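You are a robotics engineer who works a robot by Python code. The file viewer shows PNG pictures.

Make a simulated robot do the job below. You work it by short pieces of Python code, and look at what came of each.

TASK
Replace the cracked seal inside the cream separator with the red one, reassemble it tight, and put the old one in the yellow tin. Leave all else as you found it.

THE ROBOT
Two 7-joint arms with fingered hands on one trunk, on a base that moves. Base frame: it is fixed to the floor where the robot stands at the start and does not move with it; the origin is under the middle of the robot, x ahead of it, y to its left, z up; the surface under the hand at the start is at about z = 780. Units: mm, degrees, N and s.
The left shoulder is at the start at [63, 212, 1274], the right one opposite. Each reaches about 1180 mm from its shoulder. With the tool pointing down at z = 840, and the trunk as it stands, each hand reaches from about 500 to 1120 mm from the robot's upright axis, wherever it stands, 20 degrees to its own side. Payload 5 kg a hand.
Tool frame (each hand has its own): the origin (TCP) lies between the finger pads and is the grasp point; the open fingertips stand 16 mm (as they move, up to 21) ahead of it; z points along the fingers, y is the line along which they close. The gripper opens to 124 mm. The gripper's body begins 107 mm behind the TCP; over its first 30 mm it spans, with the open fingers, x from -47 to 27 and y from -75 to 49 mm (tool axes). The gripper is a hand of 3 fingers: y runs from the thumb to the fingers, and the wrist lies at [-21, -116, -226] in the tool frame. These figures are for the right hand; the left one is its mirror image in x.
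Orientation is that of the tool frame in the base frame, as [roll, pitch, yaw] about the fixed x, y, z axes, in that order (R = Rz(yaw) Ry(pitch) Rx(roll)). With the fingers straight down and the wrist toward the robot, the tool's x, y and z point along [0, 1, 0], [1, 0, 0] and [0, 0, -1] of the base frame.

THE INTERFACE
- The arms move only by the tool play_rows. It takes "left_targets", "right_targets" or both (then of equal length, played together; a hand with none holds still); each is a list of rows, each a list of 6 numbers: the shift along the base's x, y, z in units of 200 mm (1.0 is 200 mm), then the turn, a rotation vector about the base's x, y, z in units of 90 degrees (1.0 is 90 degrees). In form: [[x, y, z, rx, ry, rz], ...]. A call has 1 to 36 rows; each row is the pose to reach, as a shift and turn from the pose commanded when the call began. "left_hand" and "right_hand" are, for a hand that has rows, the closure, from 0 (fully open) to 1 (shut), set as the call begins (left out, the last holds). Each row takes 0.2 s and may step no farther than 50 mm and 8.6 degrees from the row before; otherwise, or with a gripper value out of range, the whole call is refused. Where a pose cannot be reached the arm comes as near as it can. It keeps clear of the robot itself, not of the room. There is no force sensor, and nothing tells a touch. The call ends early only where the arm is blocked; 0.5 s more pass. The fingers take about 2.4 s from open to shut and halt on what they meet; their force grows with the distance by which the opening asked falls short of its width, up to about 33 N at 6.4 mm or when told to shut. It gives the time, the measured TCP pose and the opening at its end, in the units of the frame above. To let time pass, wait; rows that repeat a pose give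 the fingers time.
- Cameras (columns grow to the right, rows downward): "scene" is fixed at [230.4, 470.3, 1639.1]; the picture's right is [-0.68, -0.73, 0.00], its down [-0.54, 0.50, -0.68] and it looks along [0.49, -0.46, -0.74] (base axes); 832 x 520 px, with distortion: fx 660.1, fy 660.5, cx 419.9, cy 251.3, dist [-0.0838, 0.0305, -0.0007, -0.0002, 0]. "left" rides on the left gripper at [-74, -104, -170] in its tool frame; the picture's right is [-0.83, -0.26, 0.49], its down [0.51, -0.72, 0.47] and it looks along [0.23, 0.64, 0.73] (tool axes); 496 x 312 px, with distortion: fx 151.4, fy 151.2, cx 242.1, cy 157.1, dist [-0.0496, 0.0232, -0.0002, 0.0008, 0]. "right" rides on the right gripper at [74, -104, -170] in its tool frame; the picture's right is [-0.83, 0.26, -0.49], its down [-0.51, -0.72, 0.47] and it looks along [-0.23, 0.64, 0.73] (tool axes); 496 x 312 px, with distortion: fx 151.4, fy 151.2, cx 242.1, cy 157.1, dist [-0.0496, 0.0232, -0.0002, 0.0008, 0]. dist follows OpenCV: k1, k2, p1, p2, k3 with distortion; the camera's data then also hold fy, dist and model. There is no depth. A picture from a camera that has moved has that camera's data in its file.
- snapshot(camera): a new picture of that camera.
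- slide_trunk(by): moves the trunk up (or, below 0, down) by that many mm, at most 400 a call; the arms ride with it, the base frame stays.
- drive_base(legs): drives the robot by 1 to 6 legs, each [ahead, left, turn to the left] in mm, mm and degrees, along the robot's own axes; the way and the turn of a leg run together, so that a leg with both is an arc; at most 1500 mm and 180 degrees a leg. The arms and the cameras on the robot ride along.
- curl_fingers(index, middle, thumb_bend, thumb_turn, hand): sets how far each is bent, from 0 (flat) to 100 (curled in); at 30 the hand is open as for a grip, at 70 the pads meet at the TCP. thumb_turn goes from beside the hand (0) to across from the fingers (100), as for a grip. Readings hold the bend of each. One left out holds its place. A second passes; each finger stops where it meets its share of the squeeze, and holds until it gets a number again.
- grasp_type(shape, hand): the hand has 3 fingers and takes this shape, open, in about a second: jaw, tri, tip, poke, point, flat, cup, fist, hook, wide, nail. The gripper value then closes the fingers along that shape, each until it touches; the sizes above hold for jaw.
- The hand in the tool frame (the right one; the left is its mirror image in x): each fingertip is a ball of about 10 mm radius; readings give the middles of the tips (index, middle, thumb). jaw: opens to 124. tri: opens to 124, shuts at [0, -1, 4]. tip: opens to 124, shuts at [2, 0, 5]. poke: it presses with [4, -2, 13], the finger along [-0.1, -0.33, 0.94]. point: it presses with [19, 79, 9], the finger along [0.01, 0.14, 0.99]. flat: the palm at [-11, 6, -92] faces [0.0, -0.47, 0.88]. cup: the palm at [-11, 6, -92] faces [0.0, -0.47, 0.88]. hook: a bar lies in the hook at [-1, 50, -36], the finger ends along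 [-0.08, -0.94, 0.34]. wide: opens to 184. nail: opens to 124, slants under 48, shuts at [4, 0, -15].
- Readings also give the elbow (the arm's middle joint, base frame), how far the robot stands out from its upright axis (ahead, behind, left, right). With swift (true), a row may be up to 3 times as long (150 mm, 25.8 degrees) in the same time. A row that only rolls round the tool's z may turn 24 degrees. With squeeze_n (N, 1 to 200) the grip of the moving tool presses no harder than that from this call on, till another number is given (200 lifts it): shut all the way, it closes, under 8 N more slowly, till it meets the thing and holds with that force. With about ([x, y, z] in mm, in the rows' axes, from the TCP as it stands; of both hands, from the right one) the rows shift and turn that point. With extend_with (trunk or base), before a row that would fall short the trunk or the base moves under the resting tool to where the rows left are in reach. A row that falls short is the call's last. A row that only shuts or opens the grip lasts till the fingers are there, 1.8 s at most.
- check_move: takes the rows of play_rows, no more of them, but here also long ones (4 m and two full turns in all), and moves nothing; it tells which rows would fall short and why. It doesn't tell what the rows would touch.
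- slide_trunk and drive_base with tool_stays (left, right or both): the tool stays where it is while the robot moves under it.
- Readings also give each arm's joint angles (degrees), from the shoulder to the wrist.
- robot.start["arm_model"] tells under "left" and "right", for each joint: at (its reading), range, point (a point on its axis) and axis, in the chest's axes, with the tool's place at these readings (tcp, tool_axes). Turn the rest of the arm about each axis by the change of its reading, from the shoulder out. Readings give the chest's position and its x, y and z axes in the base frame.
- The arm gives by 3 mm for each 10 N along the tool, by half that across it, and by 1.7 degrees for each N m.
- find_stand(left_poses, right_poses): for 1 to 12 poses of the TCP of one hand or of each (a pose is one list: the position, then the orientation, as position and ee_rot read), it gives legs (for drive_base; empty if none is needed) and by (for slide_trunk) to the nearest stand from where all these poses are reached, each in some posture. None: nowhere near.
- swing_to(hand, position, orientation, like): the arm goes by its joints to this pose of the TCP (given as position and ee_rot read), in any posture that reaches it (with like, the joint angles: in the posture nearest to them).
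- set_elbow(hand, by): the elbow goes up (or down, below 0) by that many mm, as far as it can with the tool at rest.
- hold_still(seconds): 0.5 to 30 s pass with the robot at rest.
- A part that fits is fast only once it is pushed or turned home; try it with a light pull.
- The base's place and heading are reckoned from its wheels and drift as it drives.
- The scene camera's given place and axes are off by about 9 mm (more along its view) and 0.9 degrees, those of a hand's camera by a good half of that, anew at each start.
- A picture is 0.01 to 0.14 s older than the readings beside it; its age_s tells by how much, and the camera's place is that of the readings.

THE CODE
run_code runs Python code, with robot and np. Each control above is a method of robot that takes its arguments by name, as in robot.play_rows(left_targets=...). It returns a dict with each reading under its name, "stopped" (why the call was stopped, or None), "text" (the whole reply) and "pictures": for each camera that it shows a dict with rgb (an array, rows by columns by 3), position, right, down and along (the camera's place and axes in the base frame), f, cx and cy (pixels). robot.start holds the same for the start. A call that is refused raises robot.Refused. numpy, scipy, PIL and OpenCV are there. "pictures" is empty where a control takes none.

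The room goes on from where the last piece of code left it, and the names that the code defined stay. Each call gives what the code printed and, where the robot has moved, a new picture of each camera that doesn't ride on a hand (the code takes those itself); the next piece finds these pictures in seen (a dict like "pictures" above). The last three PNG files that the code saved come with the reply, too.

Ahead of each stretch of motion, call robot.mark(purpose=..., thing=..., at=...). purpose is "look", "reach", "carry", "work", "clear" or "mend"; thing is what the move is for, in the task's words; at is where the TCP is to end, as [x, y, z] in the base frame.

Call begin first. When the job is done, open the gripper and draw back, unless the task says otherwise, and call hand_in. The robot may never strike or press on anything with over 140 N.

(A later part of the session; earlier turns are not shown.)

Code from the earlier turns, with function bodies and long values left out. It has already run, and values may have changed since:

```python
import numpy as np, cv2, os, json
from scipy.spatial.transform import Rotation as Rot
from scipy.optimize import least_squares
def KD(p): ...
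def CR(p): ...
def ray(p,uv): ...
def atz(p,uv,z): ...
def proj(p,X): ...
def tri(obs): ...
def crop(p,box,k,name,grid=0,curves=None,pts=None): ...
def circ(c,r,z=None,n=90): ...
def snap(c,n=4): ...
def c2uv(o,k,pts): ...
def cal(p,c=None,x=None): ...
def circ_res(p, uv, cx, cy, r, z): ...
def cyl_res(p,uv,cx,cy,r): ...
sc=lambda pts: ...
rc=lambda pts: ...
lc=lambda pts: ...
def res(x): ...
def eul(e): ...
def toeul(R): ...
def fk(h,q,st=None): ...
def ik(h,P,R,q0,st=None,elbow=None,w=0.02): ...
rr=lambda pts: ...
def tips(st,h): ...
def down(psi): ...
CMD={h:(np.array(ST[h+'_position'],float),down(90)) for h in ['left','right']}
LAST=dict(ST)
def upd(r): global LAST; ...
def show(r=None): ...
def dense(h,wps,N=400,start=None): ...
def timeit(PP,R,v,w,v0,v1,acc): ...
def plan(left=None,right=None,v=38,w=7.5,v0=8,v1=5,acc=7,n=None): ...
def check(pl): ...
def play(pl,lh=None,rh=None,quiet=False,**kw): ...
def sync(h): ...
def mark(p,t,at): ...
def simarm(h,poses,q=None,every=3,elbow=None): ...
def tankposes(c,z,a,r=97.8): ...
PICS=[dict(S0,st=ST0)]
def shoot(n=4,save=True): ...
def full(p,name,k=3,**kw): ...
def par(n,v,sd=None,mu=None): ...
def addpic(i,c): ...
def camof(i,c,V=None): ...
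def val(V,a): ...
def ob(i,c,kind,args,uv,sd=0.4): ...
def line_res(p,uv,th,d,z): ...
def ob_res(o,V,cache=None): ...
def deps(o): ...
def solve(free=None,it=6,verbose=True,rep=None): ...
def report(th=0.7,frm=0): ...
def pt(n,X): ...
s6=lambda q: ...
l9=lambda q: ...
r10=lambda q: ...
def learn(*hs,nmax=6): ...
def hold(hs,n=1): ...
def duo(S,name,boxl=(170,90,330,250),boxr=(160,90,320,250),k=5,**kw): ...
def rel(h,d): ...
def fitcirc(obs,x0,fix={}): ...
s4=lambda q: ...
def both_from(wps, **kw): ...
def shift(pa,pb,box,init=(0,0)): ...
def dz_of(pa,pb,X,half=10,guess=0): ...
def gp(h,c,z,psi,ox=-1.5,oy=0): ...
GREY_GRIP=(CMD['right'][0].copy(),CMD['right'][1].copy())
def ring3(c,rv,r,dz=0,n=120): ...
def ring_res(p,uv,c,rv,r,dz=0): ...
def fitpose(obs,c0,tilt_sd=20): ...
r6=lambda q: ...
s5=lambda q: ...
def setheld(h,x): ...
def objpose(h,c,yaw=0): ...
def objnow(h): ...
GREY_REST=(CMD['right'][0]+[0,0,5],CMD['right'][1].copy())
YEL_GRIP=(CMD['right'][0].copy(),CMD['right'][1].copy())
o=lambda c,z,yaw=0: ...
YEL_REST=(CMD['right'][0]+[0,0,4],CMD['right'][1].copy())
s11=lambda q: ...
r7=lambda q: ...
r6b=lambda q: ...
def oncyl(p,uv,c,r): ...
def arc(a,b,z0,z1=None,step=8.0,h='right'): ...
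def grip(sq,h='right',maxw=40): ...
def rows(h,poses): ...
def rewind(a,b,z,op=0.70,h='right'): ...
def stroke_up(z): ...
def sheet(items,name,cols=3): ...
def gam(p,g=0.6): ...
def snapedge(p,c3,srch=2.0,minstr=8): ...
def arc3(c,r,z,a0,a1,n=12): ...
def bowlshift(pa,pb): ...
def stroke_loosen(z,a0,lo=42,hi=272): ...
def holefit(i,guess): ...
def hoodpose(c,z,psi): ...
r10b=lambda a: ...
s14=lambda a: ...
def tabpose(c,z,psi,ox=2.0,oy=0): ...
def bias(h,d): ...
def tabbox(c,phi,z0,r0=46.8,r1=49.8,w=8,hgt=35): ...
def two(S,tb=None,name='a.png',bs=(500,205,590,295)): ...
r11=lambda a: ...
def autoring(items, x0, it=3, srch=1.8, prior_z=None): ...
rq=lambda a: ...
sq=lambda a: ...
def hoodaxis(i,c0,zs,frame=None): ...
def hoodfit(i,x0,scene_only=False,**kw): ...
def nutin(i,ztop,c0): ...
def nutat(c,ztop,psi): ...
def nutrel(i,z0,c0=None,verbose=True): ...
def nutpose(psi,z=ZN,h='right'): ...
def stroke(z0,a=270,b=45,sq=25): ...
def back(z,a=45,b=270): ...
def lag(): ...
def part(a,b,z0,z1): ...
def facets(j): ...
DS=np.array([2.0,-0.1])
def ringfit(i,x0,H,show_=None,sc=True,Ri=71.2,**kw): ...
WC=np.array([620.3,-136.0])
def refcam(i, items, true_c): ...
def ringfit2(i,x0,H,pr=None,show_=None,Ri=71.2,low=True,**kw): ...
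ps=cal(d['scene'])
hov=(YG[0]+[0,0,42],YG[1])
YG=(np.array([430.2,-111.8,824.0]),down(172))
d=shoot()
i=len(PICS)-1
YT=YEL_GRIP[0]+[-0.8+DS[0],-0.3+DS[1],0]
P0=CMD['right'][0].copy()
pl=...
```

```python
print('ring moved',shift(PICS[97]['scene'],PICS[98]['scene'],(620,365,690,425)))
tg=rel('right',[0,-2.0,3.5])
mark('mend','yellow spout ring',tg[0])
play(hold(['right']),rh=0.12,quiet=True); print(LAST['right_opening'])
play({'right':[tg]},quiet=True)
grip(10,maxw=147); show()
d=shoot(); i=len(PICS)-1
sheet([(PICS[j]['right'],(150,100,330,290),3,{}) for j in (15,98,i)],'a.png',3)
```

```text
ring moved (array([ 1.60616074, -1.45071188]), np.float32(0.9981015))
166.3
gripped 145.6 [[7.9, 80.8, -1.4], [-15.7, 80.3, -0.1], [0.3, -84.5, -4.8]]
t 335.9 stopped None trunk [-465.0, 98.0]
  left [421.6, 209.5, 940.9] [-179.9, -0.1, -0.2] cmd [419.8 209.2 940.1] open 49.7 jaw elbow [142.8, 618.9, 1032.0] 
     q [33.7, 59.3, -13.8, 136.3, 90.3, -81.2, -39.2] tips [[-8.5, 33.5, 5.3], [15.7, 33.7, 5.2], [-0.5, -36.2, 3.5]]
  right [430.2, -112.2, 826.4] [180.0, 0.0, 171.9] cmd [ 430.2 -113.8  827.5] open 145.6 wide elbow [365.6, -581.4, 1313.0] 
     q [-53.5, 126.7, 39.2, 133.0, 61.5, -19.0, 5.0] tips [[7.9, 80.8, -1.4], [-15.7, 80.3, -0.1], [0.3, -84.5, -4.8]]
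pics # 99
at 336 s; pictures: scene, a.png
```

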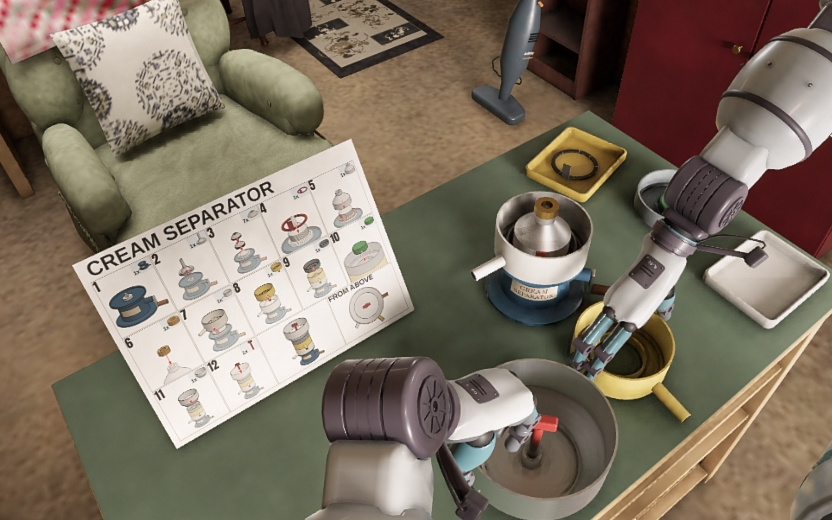

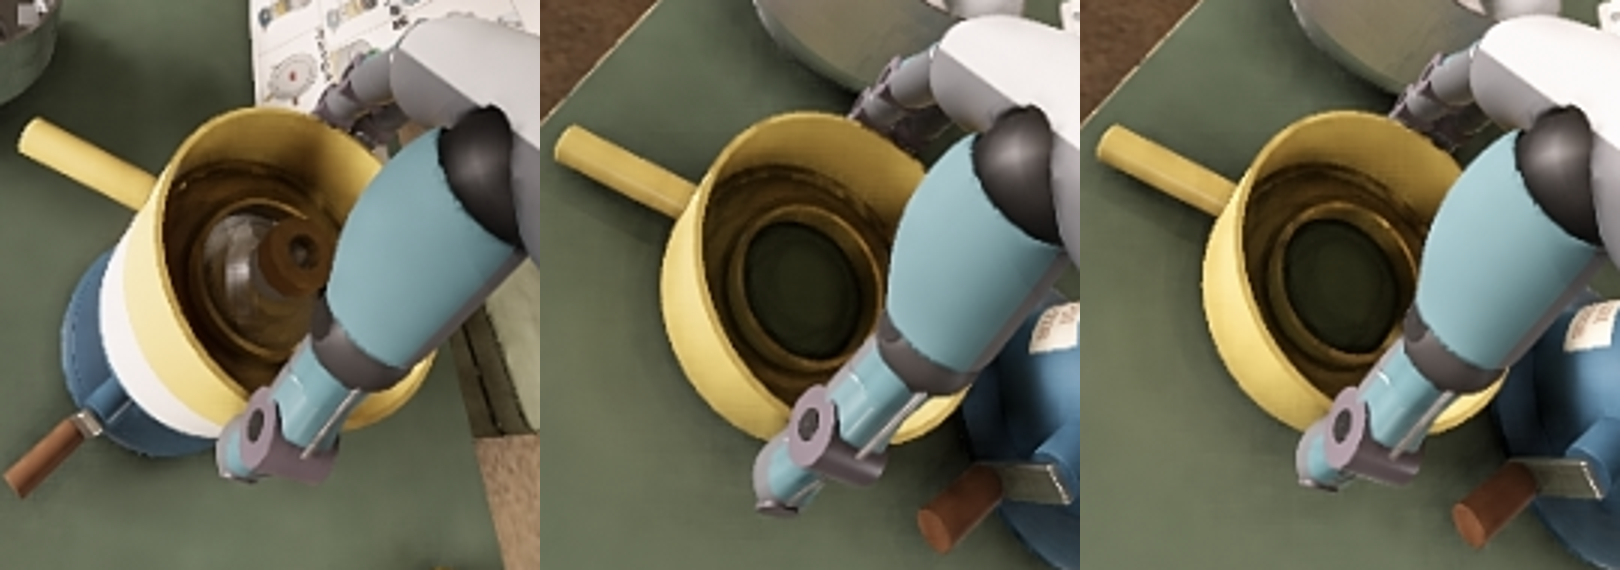

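```python
P0=CMD['right'][0].copy()
YT2=YT[:2]+[0.5,1.0]
pl=plan(right=[(P0+[0,0,60],172),(np.array([442,-114,963.]),172),(np.array([500,-119,1038.]),168),(np.array([580,-129,1052.]),155),(np.r_[YT2,1030],150),(np.r_[YT2,990],150)],v=28,v0=5,v1=4,acc=5)
if check(pl):
    mark('carry','yellow spout ring',np.r_[YT2,975])
    play(pl)
    d=shoot(); i=len(PICS)-1
    for j,z in ((14,986.3),(15,986.3)): ringfit2(j,[618.7,-135.5,z,0,0],51.2)
    x=ringfit2(i,[620.5,-135.5,1000,0,0],51.2,show_='a.png',srch=2.3)
    sheet([(PICS[j]['right'],(150,100,330,290),3,{}) for j in (15,99,i)],'b.png',3)
```

```text
19 rows: every row is in reach
t 340.1 stopped None trunk [-465.0, 98.0]
  left [421.8, 209.6, 940.9] [-179.9, -0.1, -0.2] cmd [419.8 209.2 940.1] open 49.7 jaw elbow [141.4, 620.2, 1032.5] 
     q [34.0, 59.4, -13.8, 136.4, 90.4, -81.2, -39.1] tips [[-8.5, 33.5, 5.3], [15.7, 33.7, 5.2], [-0.5, -36.2, 3.5]]
  right [619.5, -133.4, 990.0] [-179.8, 0.0, 150.0] cmd [ 619.1 -133.9  990. ] open 142.4 wide elbow [359.6, -548.8, 1448.3] 
     q [-30.3, 132.8, 37.1, 120.4, 101.1, -20.7, -1.9] tips [[8.6, 79.7, -2.0], [-14.4, 79.7, 0.9], [0.2, -83.3, -4.5]]
pics # 100
pose [ 6.183e+02 -1.352e+02  9.854e+02  1.300e+00  8.000e-01] sd [0.2 0.3 0.4 0.3 0.3] n 58 med 0.16 [-0.01, 0.1, 0.33, -0.27, -0.01]
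   bottom centre [ 617.6 -134.   931.2]
pose [ 6.185e+02 -1.338e+02  9.862e+02  1.400e+00  9.000e-01] sd [0.3 0.4 0.6 0.3 0.3] n 61 med 0.24 [0.21, -0.24, 0.16, -0.18, 0.01]
   bottom centre [ 617.6 -132.5  932. ]
pose [ 6.2270e+02 -1.3320e+02  1.0016e+03  2.0000e-01  3.0000e-01] sd [0.4 0.4 0.6 0.5 0.4] n 61 med 0.33 [0.27, -0.31, 0.06, 0.05, -0.13]
   bottom centre [ 622.4 -133.   947.4]
at 340 s; pictures: scene, a.png, b.png
```

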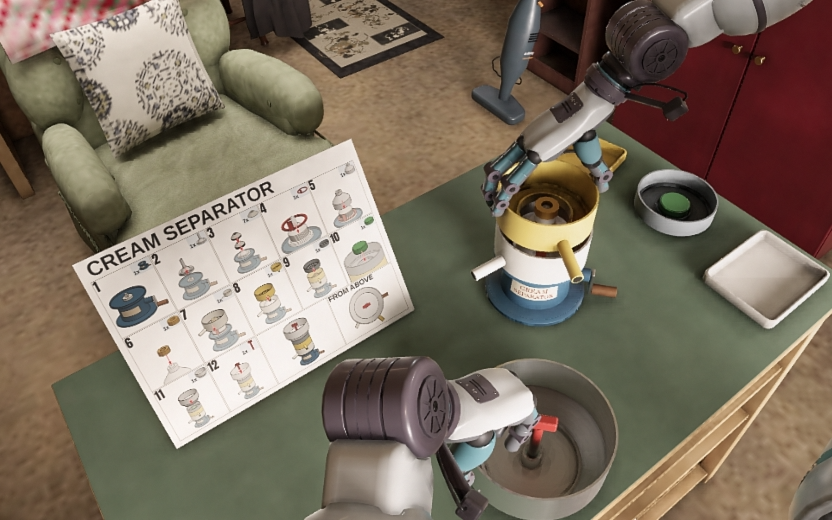

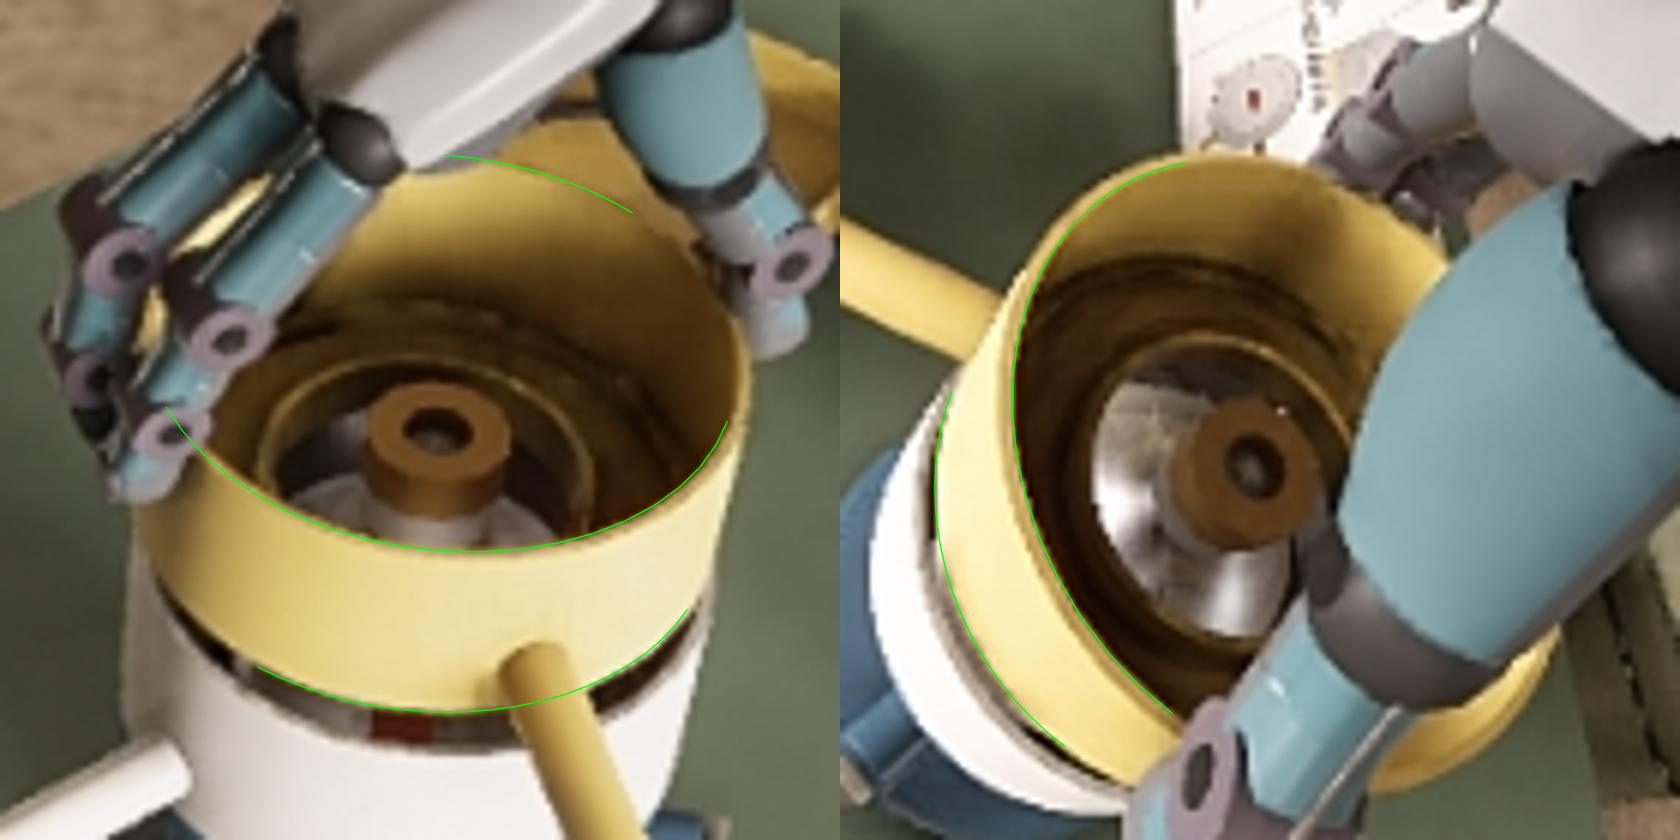

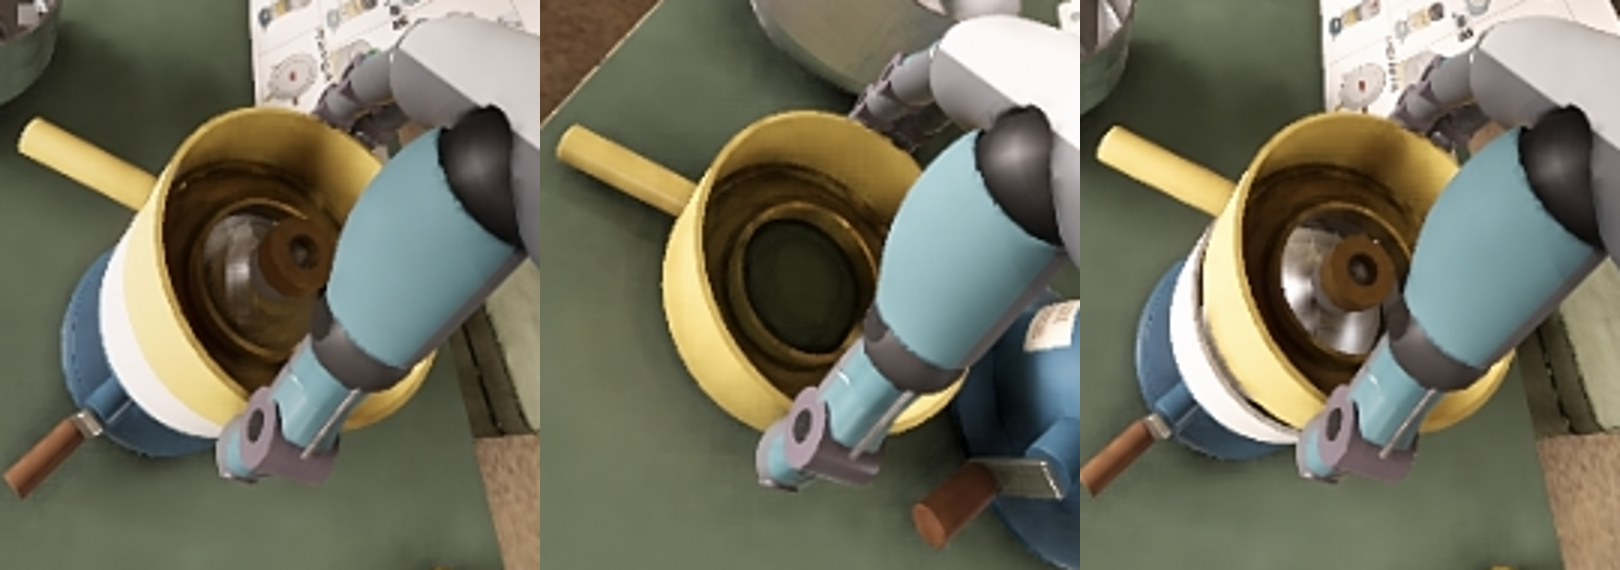

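```python
def edgefit(p,c0,r,z,a0,a1,n=20,srch=2.0):
    c=np.array(c0,float)
    for _ in range(3):
        uv=snapedge(p,arc3(c,r,z,a0,a1,n),srch=srch if _==0 else 1.3)
        s_=least_squares(lambda x:circ_res(p,uv,x[0],x[1],r,z),c,loss='soft_l1',f_scale=.3); c=s_.x
    return c,uv
def pairfit(i,low,up,arcs_s,arcs_r,show_=None):
    # low=(c,r,z) rim of the part below; up=(c,r,z) lower edge of the held part
    ps,pr=cal(PICS[i]['scene']),cal(PICS[i]['right'])
    cl={}; uu={}
    for k,p,a in (('s',ps,arcs_s),('r',pr,arcs_r)):
        cl[k],uv=edgefit(p,*low,*a[0]); 
    x=np.r_[np.array(up[0])-low[0],up[2]]
    for _ in range(3):
        for k,p,a in (('s',ps,arcs_s),('r',pr,arcs_r)): uu[k]=snapedge(p,arc3(cl[k]+x[:2],up[1],x[2],*a[1],20),srch=2.0 if _==0 else 1.3)
        f=lambda y:np.r_[circ_res(ps,uu['s'],*(cl['s']+y[:2]),up[1],y[2]),circ_res(pr,uu['r'],*(cl['r']+y[:2]),up[1],y[2])]
        s_=least_squares(f,x,loss='soft_l1',f_scale=.3); x=s_.x
    sd=np.sqrt(np.diag(np.linalg.inv(s_.jac.T@s_.jac)))*0.4
    print(i,'lower centre s',cl['s'].round(1),'r',cl['r'].round(1),'upper offset',x[:2].round(1),'z',x[2].round(1),'sd',sd.round(1),'med',np.median(np.abs(s_.fun)).round(2))
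    if show_:
        it=[]
        for k,p,a in (('s',ps,arcs_s),('r',pr,arcs_r)):
            u=proj(p,np.r_[low[0],low[2]])[0].astype(int)
            it.append((p,(u[0]-70,u[1]-60,u[0]+70,u[1]+60),6,dict(curves=[arc3(cl[k],low[1],low[2],*a[0],20),arc3(cl[k]+x[:2],up[1],x[2],*a[1],20)])))
        sheet(it,show_,2)
    return x
c97,_=edgefit(cal(PICS[97]['scene']),WC,71.2,935.1,50,215); print('white rim now (scene)',c97)
c19,_=edgefit(cal(PICS[19]['scene']),WC,71.2,935.1,70,205); print('white rim at first (scene)',c19)
x=pairfit(100,(np.array([620.2,-135.7]),71.2,935.1),(np.array([622,-134]),74,950.4),[(65,190),(60,195)],[(160,245),(155,250)],'a.png')
```

```text
white rim now (scene) [ 620.02148518 -135.67614779]
white rim at first (scene) [ 618.53525523 -135.28871239]
100 lower centre s [ 618.5 -134.9] r [ 622.3 -136.6] upper offset [0.3 2.4] z 953.2 sd [0.3 0.3 0.5] med 0.28
at 340 s; pictures: a.png
```

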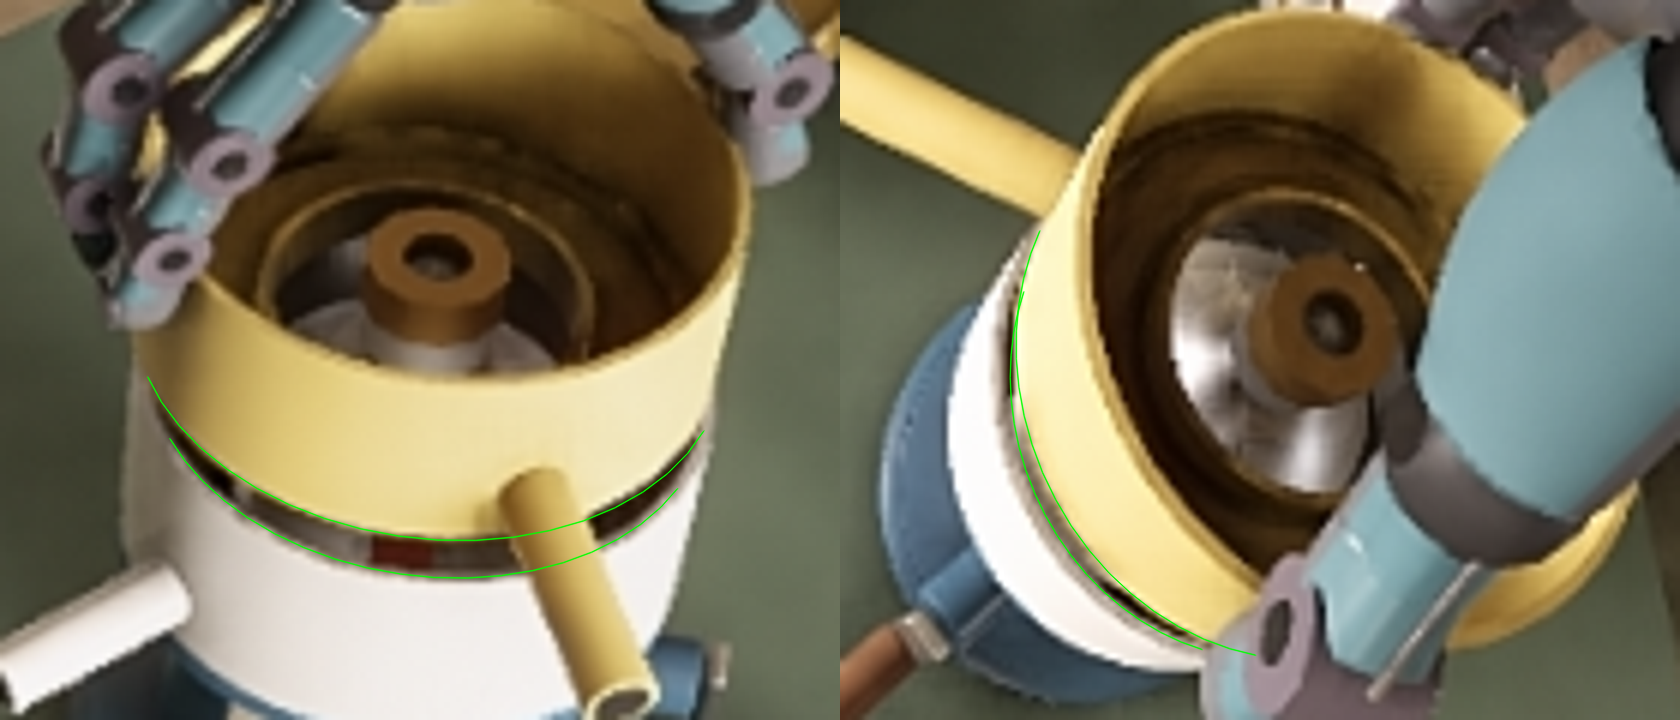

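```python
def refcam2(i,c):
    p=cal(PICS[i]['right']); dd=np.zeros(3)
    for _ in range(4):
        q=dict(p); q['position']=np.array(p['position'])+dd
        uv=snapedge(q,arc3(c,8.4,973.5,0,350,24),srch=2.0 if _==0 else 1.2,minstr=3)
        def f(x):
            q=dict(p); q['position']=np.array(p['position'])+x
            return np.r_[circ_res(q,uv,*c,8.4,973.5),x*0.3]
        s_=least_squares(f,dd,loss='soft_l1',f_scale=.3); dd=s_.x
    q=dict(p); q['position']=np.array(p['position'])+dd
    print(i,'cam corr',dd.round(1),'med',np.median(np.abs(s_.fun)).round(2),len(uv)); return q
def yfit(i,c,z):
    q=refcam2(i,c); ps=cal(PICS[i]['scene'])
    az=lambda p:np.degrees(np.arctan2(p['position'][1]-c[1],p['position'][0]-c[0]))
    a_s,a_r=az(ps),az(q)
    it=[(q,71.2,0,a_r-60,a_r+25),(q,74,0,a_r-135,a_r-80),(ps,71.2,0,a_s-40,a_s+85),(ps,74,0,a_s+90,a_s+115),(q,74,-51.2,a_r-45,a_r+25),(ps,74,-51.2,a_s-55,a_s+10),(ps,74,-51.2,a_s+45,a_s+70)]
    x=autoring(it,[*c,z,0,0],srch=2.0)
    Rr=Rot.from_rotvec(np.radians([x[3],x[4],0])).as_matrix(); print('   rel. nut: rim',(x[:2]-c).round(1),'bottom',((x[:3]+Rr@[0,0,-54])[:2]-c).round(1))
    cur=lambda p:[arc3([0,0],r,dz,a0,a1,20)@Rr.T+x[:3] for qq,r,dz,a0,a1 in it if qq is p]
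    u=proj(ps,x[:3]-[0,0,25])[0].astype(int); v=proj(q,x[:3]-[0,0,25])[0].astype(int)
    sheet([(ps,(u[0]-70,u[1]-70,u[0]+70,u[1]+70),6,dict(curves=cur(ps))),(q,(v[0]-70,v[1]-75,v[0]+70,v[1]+65),6,dict(curves=cur(q)))],f'y{i}.png',2)
    return x
yfit(14,np.array([618.4,-134.9]),986.3); yfit(15,np.array([618.4,-134.9]),986.3); x=yfit(100,np.array([620.5,-135.1]),1001.6)
```

```text
14 cam corr [ 0.1 -0.  -0.1] med 0.1 24
pose [ 6.183e+02 -1.355e+02  9.859e+02  2.000e-01  6.000e-01] sd [0.2 0.2 0.4 0.4 0.3] n 64 med 0.12 [0.01, 0.04, 0.09, 1.88, -0.01, -0.08, 0.02]
   rel. nut: rim [-0.1 -0.6] bottom [-0.7 -0.5]
15 cam corr [-0.4 -1.2 -0.5] med 0.1 24
pose [ 6.183e+02 -1.356e+02  9.859e+02  0.000e+00  6.000e-01] sd [0.2 0.2 0.4 0.4 0.3] n 63 med 0.12 [0.09, 0.22, 0.0, 1.91, 0.0, -0.12, -0.0]
   rel. nut: rim [-0.1 -0.7] bottom [-0.7 -0.7]
100 cam corr [-0.4 -0.3 -0.5] med 0.09 24
pose [ 6.2230e+02 -1.3400e+02  1.0017e+03 -9.0000e-01  2.0000e-01] sd [0.2 0.2 0.4 0.4 0.3] n 65 med 0.16 [0.08, 0.12, -0.08, 1.89, 0.09, -0.03, -0.17]
   rel. nut: rim [1.8 1.1] bottom [1.6 0.3]
at 340 s; pictures: y14.png, y15.png, y100.png
```

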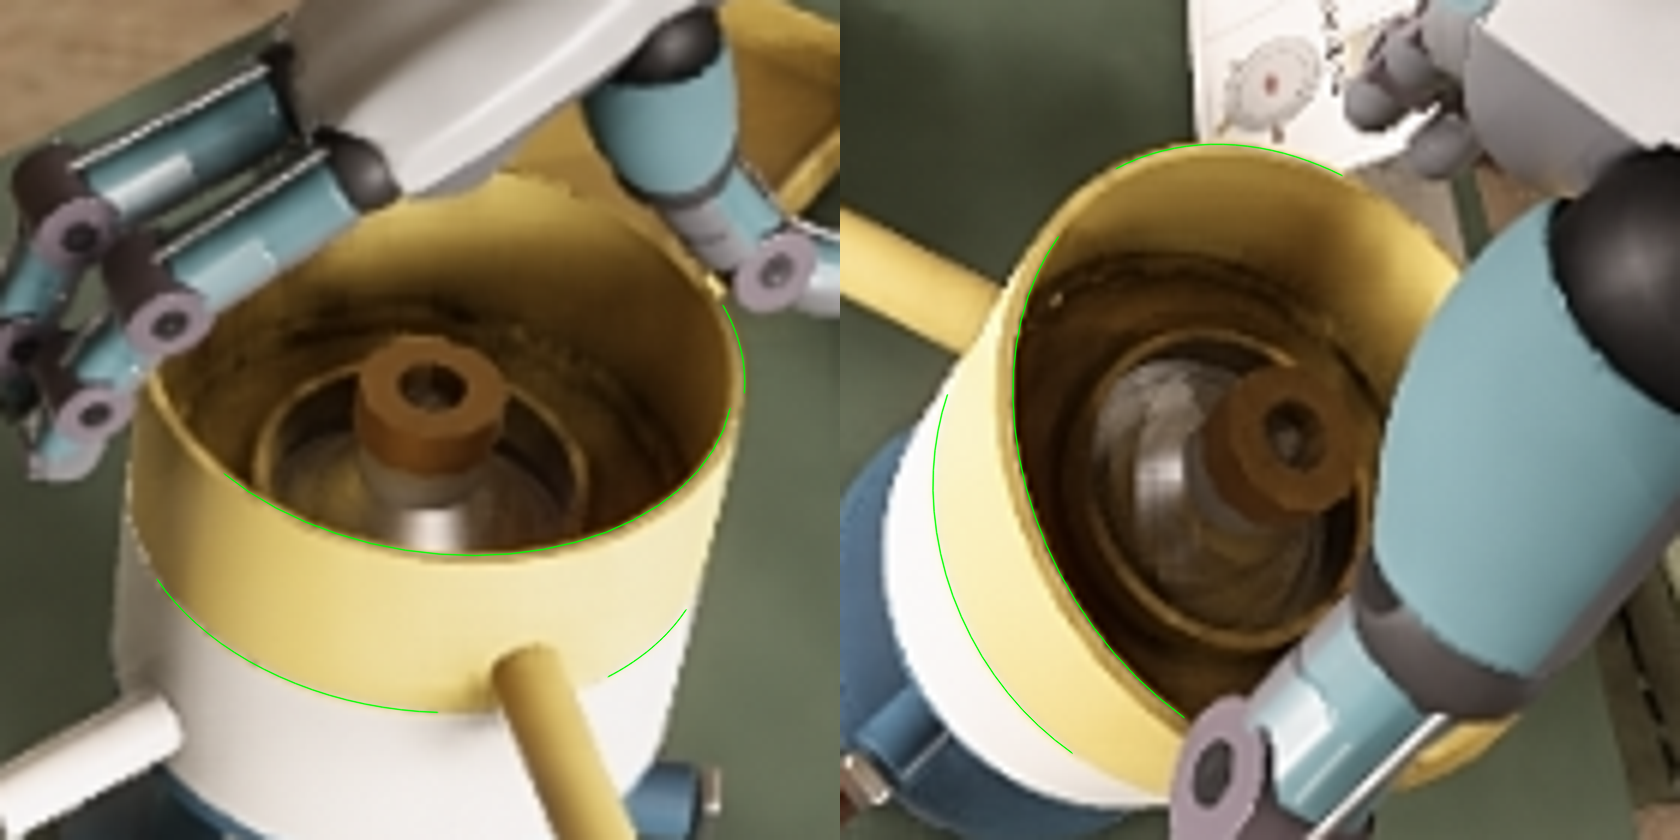

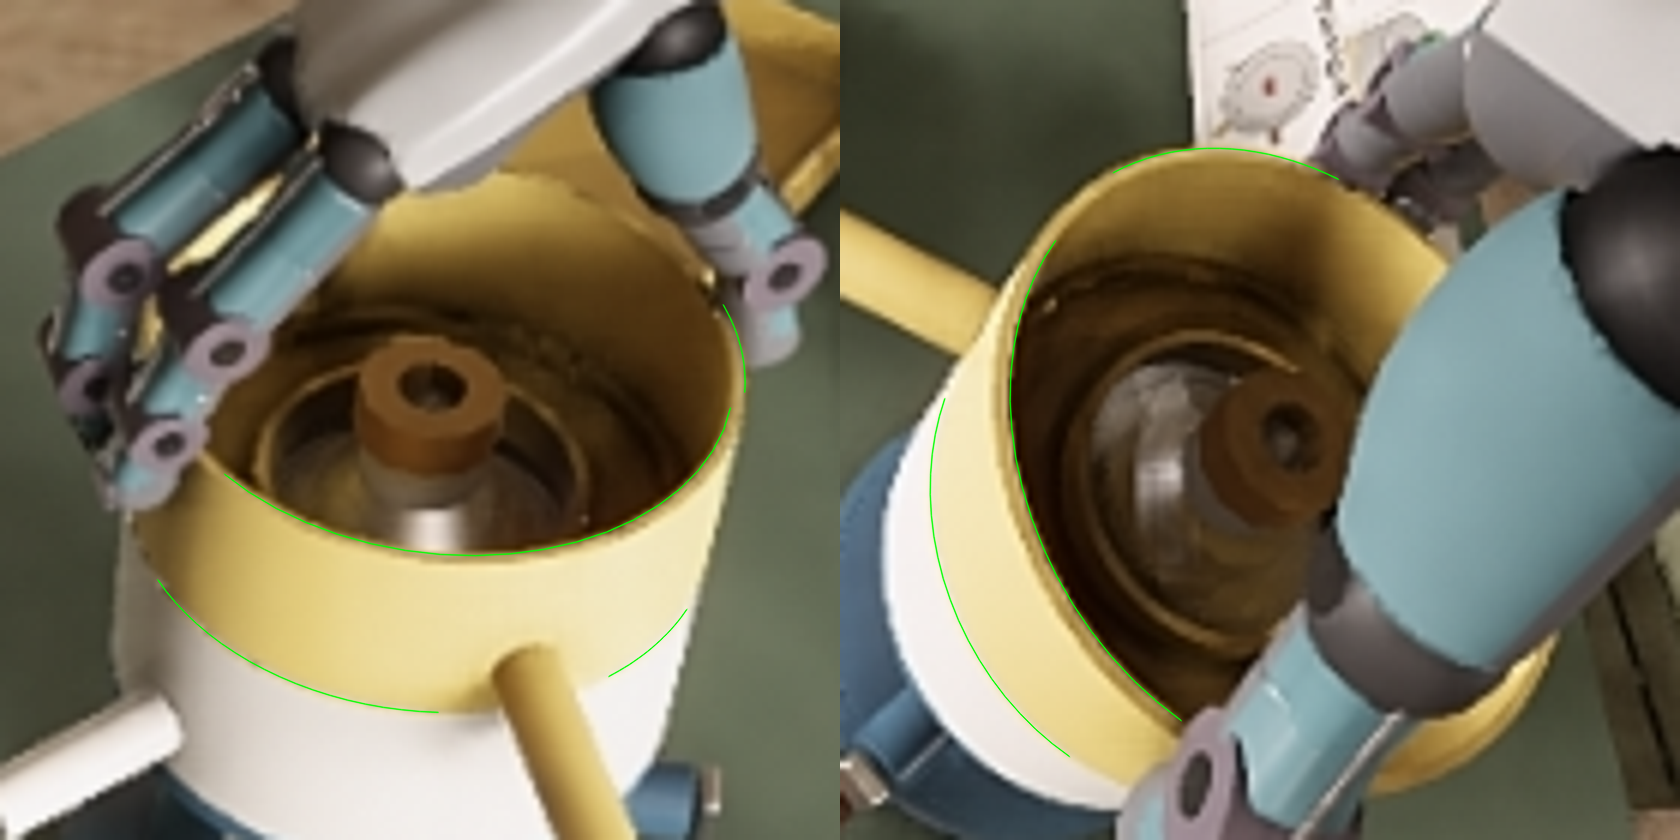

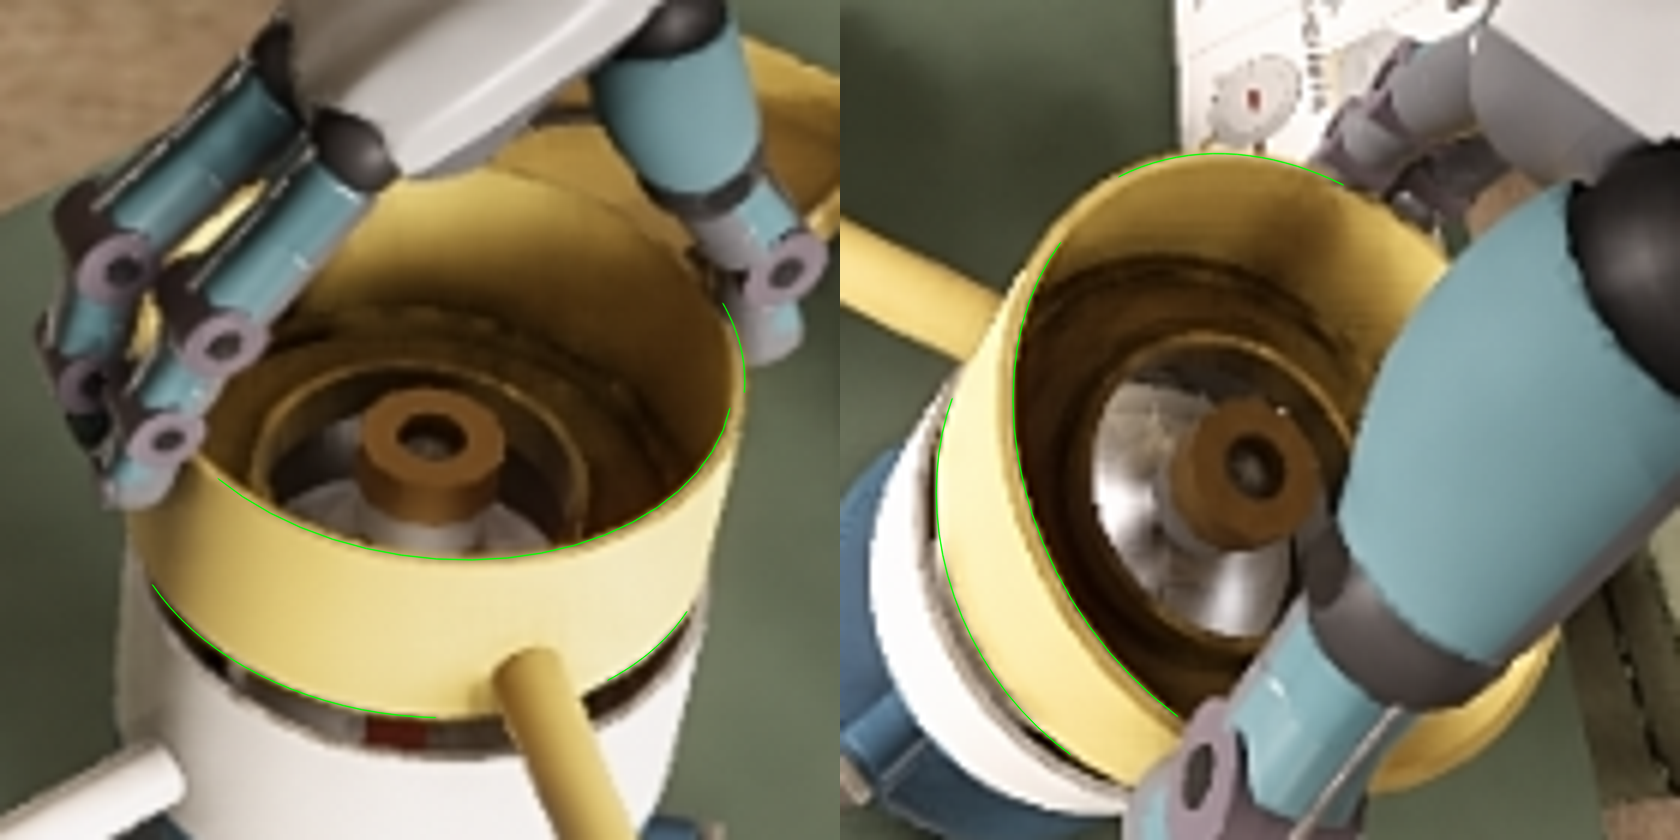

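```python
pl=plan(right=[rel('right',[-2.4,-1.1,-6]),rel('right',[-2.4,-1.1,-16.8])],v=4.5,v0=3,v1=2,acc=2)
play(pl)
d=shoot(); i=len(PICS)-1
x=yfit(i,np.array([620.5,-135.1]),986.3)
print('vs seated',[shift(PICS[15]['scene'],d['scene'],b)[0].round(2) for b in ((552,240,588,284),(505,235,550,256),(520,215,580,232),(468,252,510,284))])
sheet([(PICS[j]['scene'],(460,160,630,310),5,{}) for j in (15,i)],'b.png',2)
```

```text
t 341.6 stopped None trunk [-465.0, 98.0]
  left [421.6, 209.9, 940.8] [-179.9, -0.1, -0.1] cmd [419.8 209.2 940.1] open 49.7 jaw elbow [137.8, 616.6, 1031.2] 
     q [33.9, 59.4, -13.8, 136.4, 90.4, -81.2, -39.1] tips [[-8.5, 33.5, 5.3], [15.7, 33.7, 5.2], [-0.5, -36.2, 3.5]]
  right [616.1, -134.5, 973.9] [-180.0, 0.1, 150.1] cmd [ 616.7 -135.   973.2] open 141.2 wide elbow [362.0, -544.8, 1440.9] 
     q [-31.3, 133.1, 35.9, 120.4, 98.7, -18.8, -0.5] tips [[8.5, 77.6, 0.2], [-14.1, 77.0, 1.7], [-0.4, -81.2, -3.6]]
pics # 101
101 cam corr [ 0.5 -0.3 -0.3] med 0.1 24
pose [ 6.199e+02 -1.360e+02  9.865e+02  2.000e-01  6.000e-01] sd [0.2 0.2 0.4 0.4 0.3] n 61 med 0.11 [0.0, -0.12, 0.09, 1.91, -0.1, -0.0, 0.11]
   rel. nut: rim [-0.6 -0.9] bottom [-1.2 -0.7]
vs seated [array([-0.33, -1.43]), array([-1.07, -1.46]), array([-0.79, -1.05]), array([-0.79, -1.14])]
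at 342 s; pictures: scene, y101.png, b.png
```

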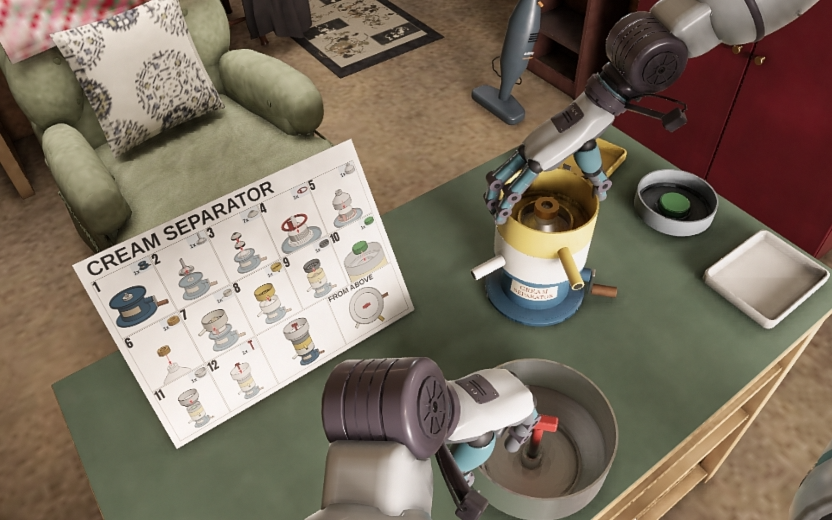

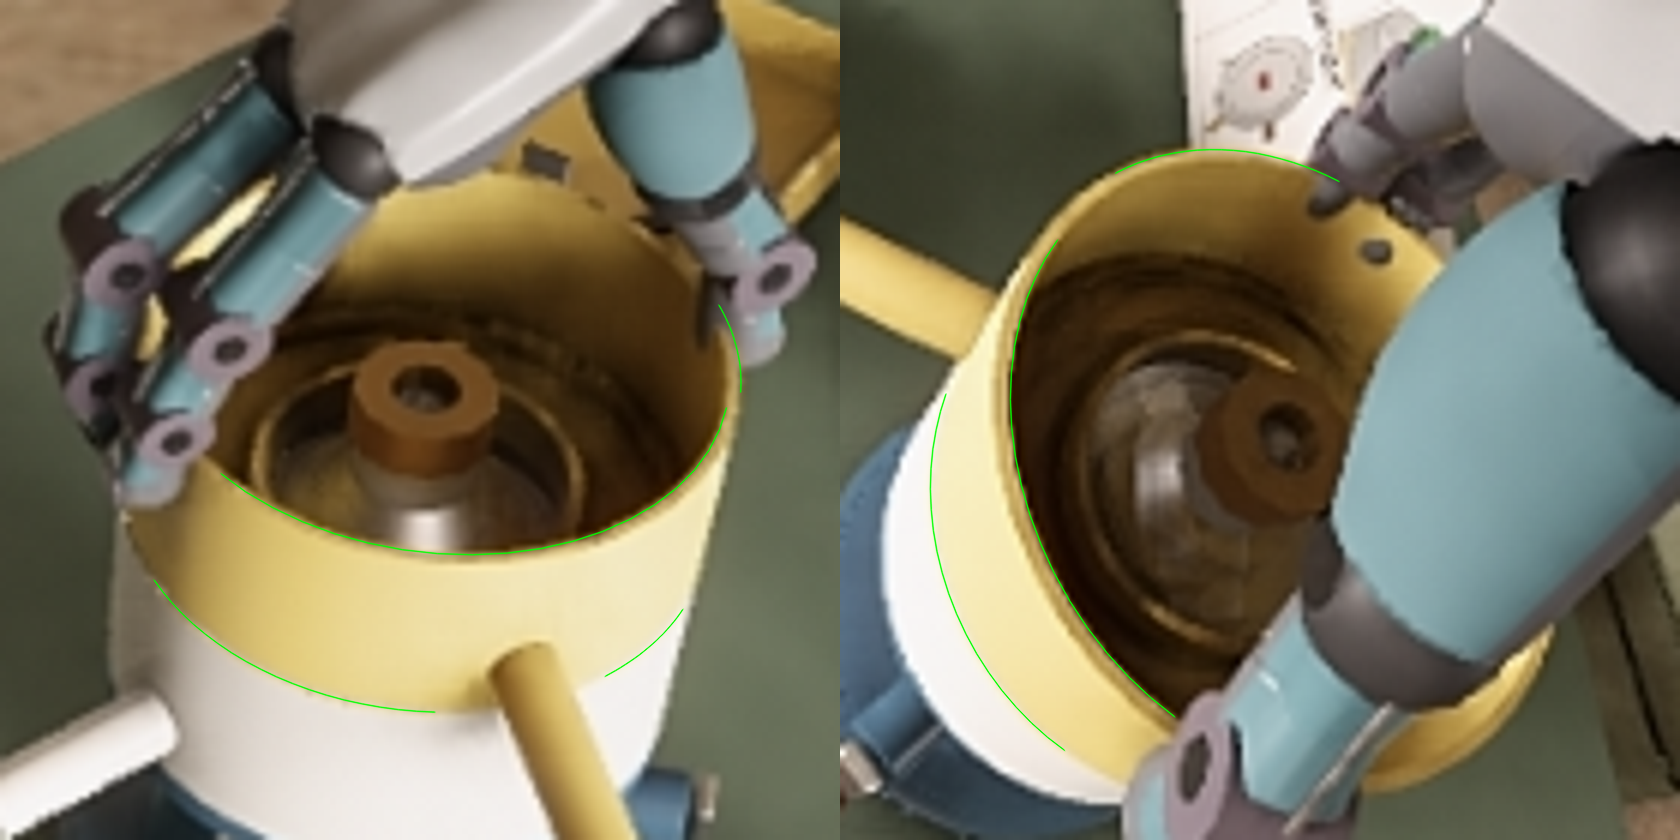

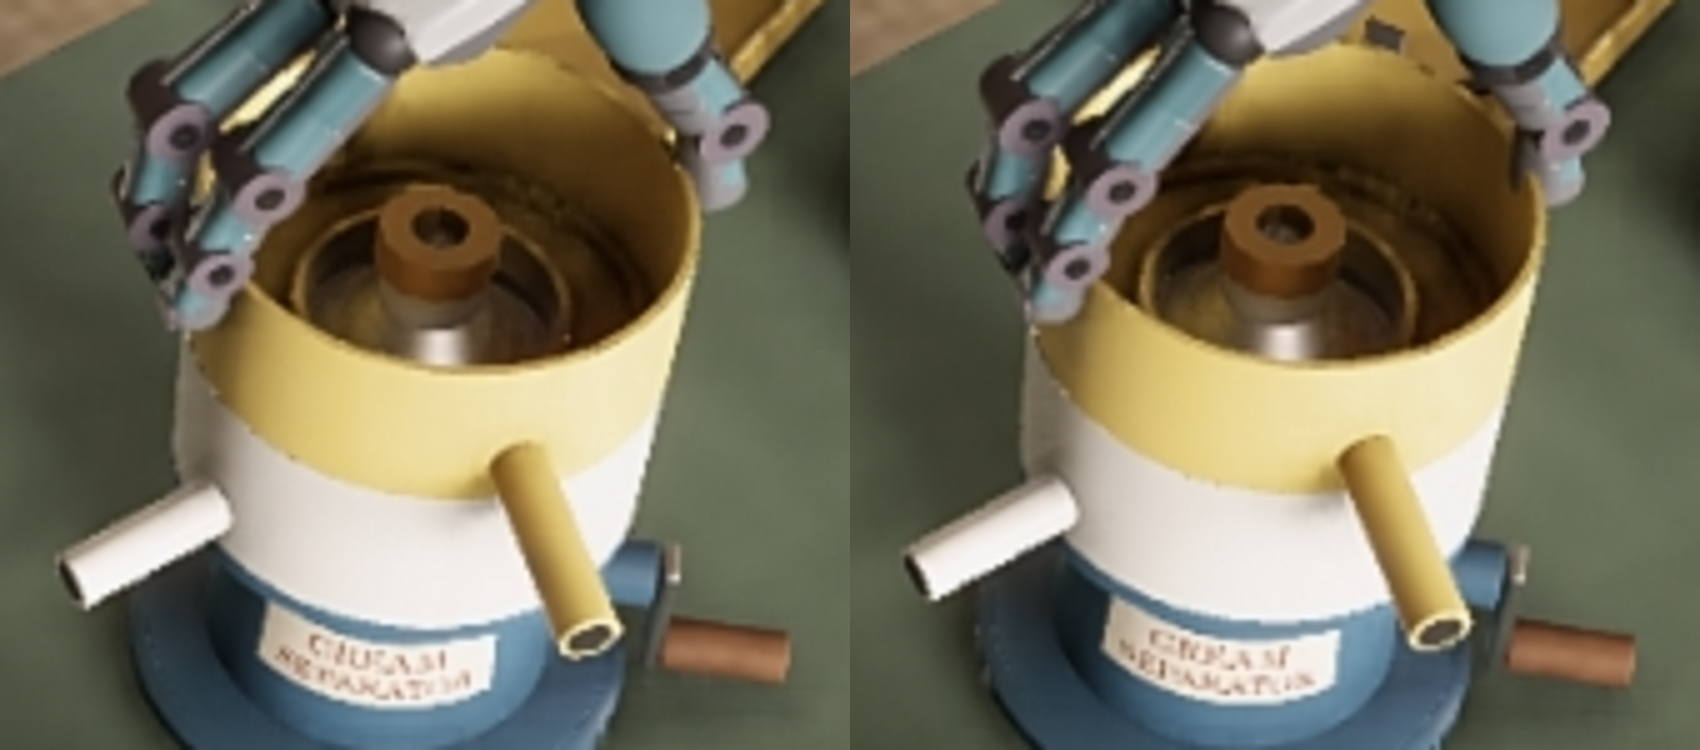

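```python
ps=cal(d['scene'])
print('tray',atz(ps,np.array([[765,231],[829,272],[769,326],[705,276.]]),802).round(0))
print('tin',atz(ps,np.array([[570,127],[627,152],[584,200],[527,168.]]),802).round(0))
print(GREY_REST[0],Rot.from_matrix(GREY_REST[1]).as_euler('xyz',degrees=True),GREY_GRIP[0])
xg=autoring([(ps,71.2,0,30,190),(ps,74,0,215,360)],[555,-470,822,0,0],prior_z=(822,0.3))
for j in range(6,14):
    st=PICS[j]['st']; print(j,np.round(st['right_position'],1),np.round(st['right_ee_rot'],1),st['right_opening'],st['right_fingertips'])
sheet([(ps,(625,160,730,245),7,dict(curves=[ring3(xg[:3],xg[3:],74)])),(PICS[7]['scene'],(495,130,620,235),6,{})],'a.png',2)
sheet([(PICS[j]['right'],(150,90,330,290),3,{}) for j in (9,10,11,12,13)],'b.png',3)
```

```text
tray [[ 399. -520.  802.]
 [ 273. -508.  802.]
 [ 293. -326.  802.]
 [ 421. -346.  802.]]
tin [[ 839. -513.  802.]
 [ 706. -529.  802.]
 [ 680. -351.  802.]
 [ 816. -346.  802.]]
[ 558.2676618  -466.05349853  812.08920895] [177.38049743  -2.48207379 105.05675765] [ 618.27262882 -133.85195299 1002.64      ]
pose [ 5.560e+02 -4.683e+02  8.220e+02  3.000e-01  8.000e-01] sd [0.4 0.5 0.3 0.3 0.4] n 42 med 0.12 [0.11, 0.08]
6 [419.8  10.4 862.4] [ 1.800e+02 -1.000e-01  1.799e+02] 1.1 [[8.1, 9.6, 3.9], [-15.3, 12.0, 3.9], [-0.2, -8.8, 2.4]]
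7 [418.7  11.3 861.5] [ 1.797e+02 -1.000e-01  1.798e+02] 1.3 [[8.1, 9.6, 3.9], [-15.3, 12.0, 3.9], [-0.2, -8.8, 2.4]]
8 [ 620.5 -135.5 1068.9] [179.9   0.2 105.2] 182.5 [[9.3, 100.0, -17.6], [-16.2, 100.4, -16.6], [-1.0, -102.6, -18.7]]
9 [ 617.9 -134.1 1001.2] [179.9   0.2 105.2] 183.6 [[8.7, 101.4, -19.3], [-16.0, 101.1, -16.8], [-1.0, -102.6, -18.7]]
10 [ 618.7 -132.6 1003.2] [1.796e+02 1.000e-01 1.053e+02] 144.0 [[8.9, 77.2, -0.5], [-14.8, 75.7, 2.4], [0.4, -85.8, -5.9]]
11 [ 616.3 -132.3 1048. ] [179.8   0.2 105.1] 134.1 [[8.9, 77.6, 2.0], [-16.3, 73.0, 3.9], [1.0, -82.7, -4.0]]
12 [ 558.3 -464.4  815.8] [177.5  -2.4 104.8] 134.7 [[8.6, 76.3, 1.2], [-15.2, 72.7, 4.3], [1.0, -82.7, -4.0]]
13 [ 558.5 -465.1  811.3] [178.1  -2.3 104.9] 134.7 [[8.6, 76.3, 1.2], [-15.2, 72.7, 4.3], [1.0, -82.7, -4.0]]
at 342 s; pictures: a.png, b.png
```

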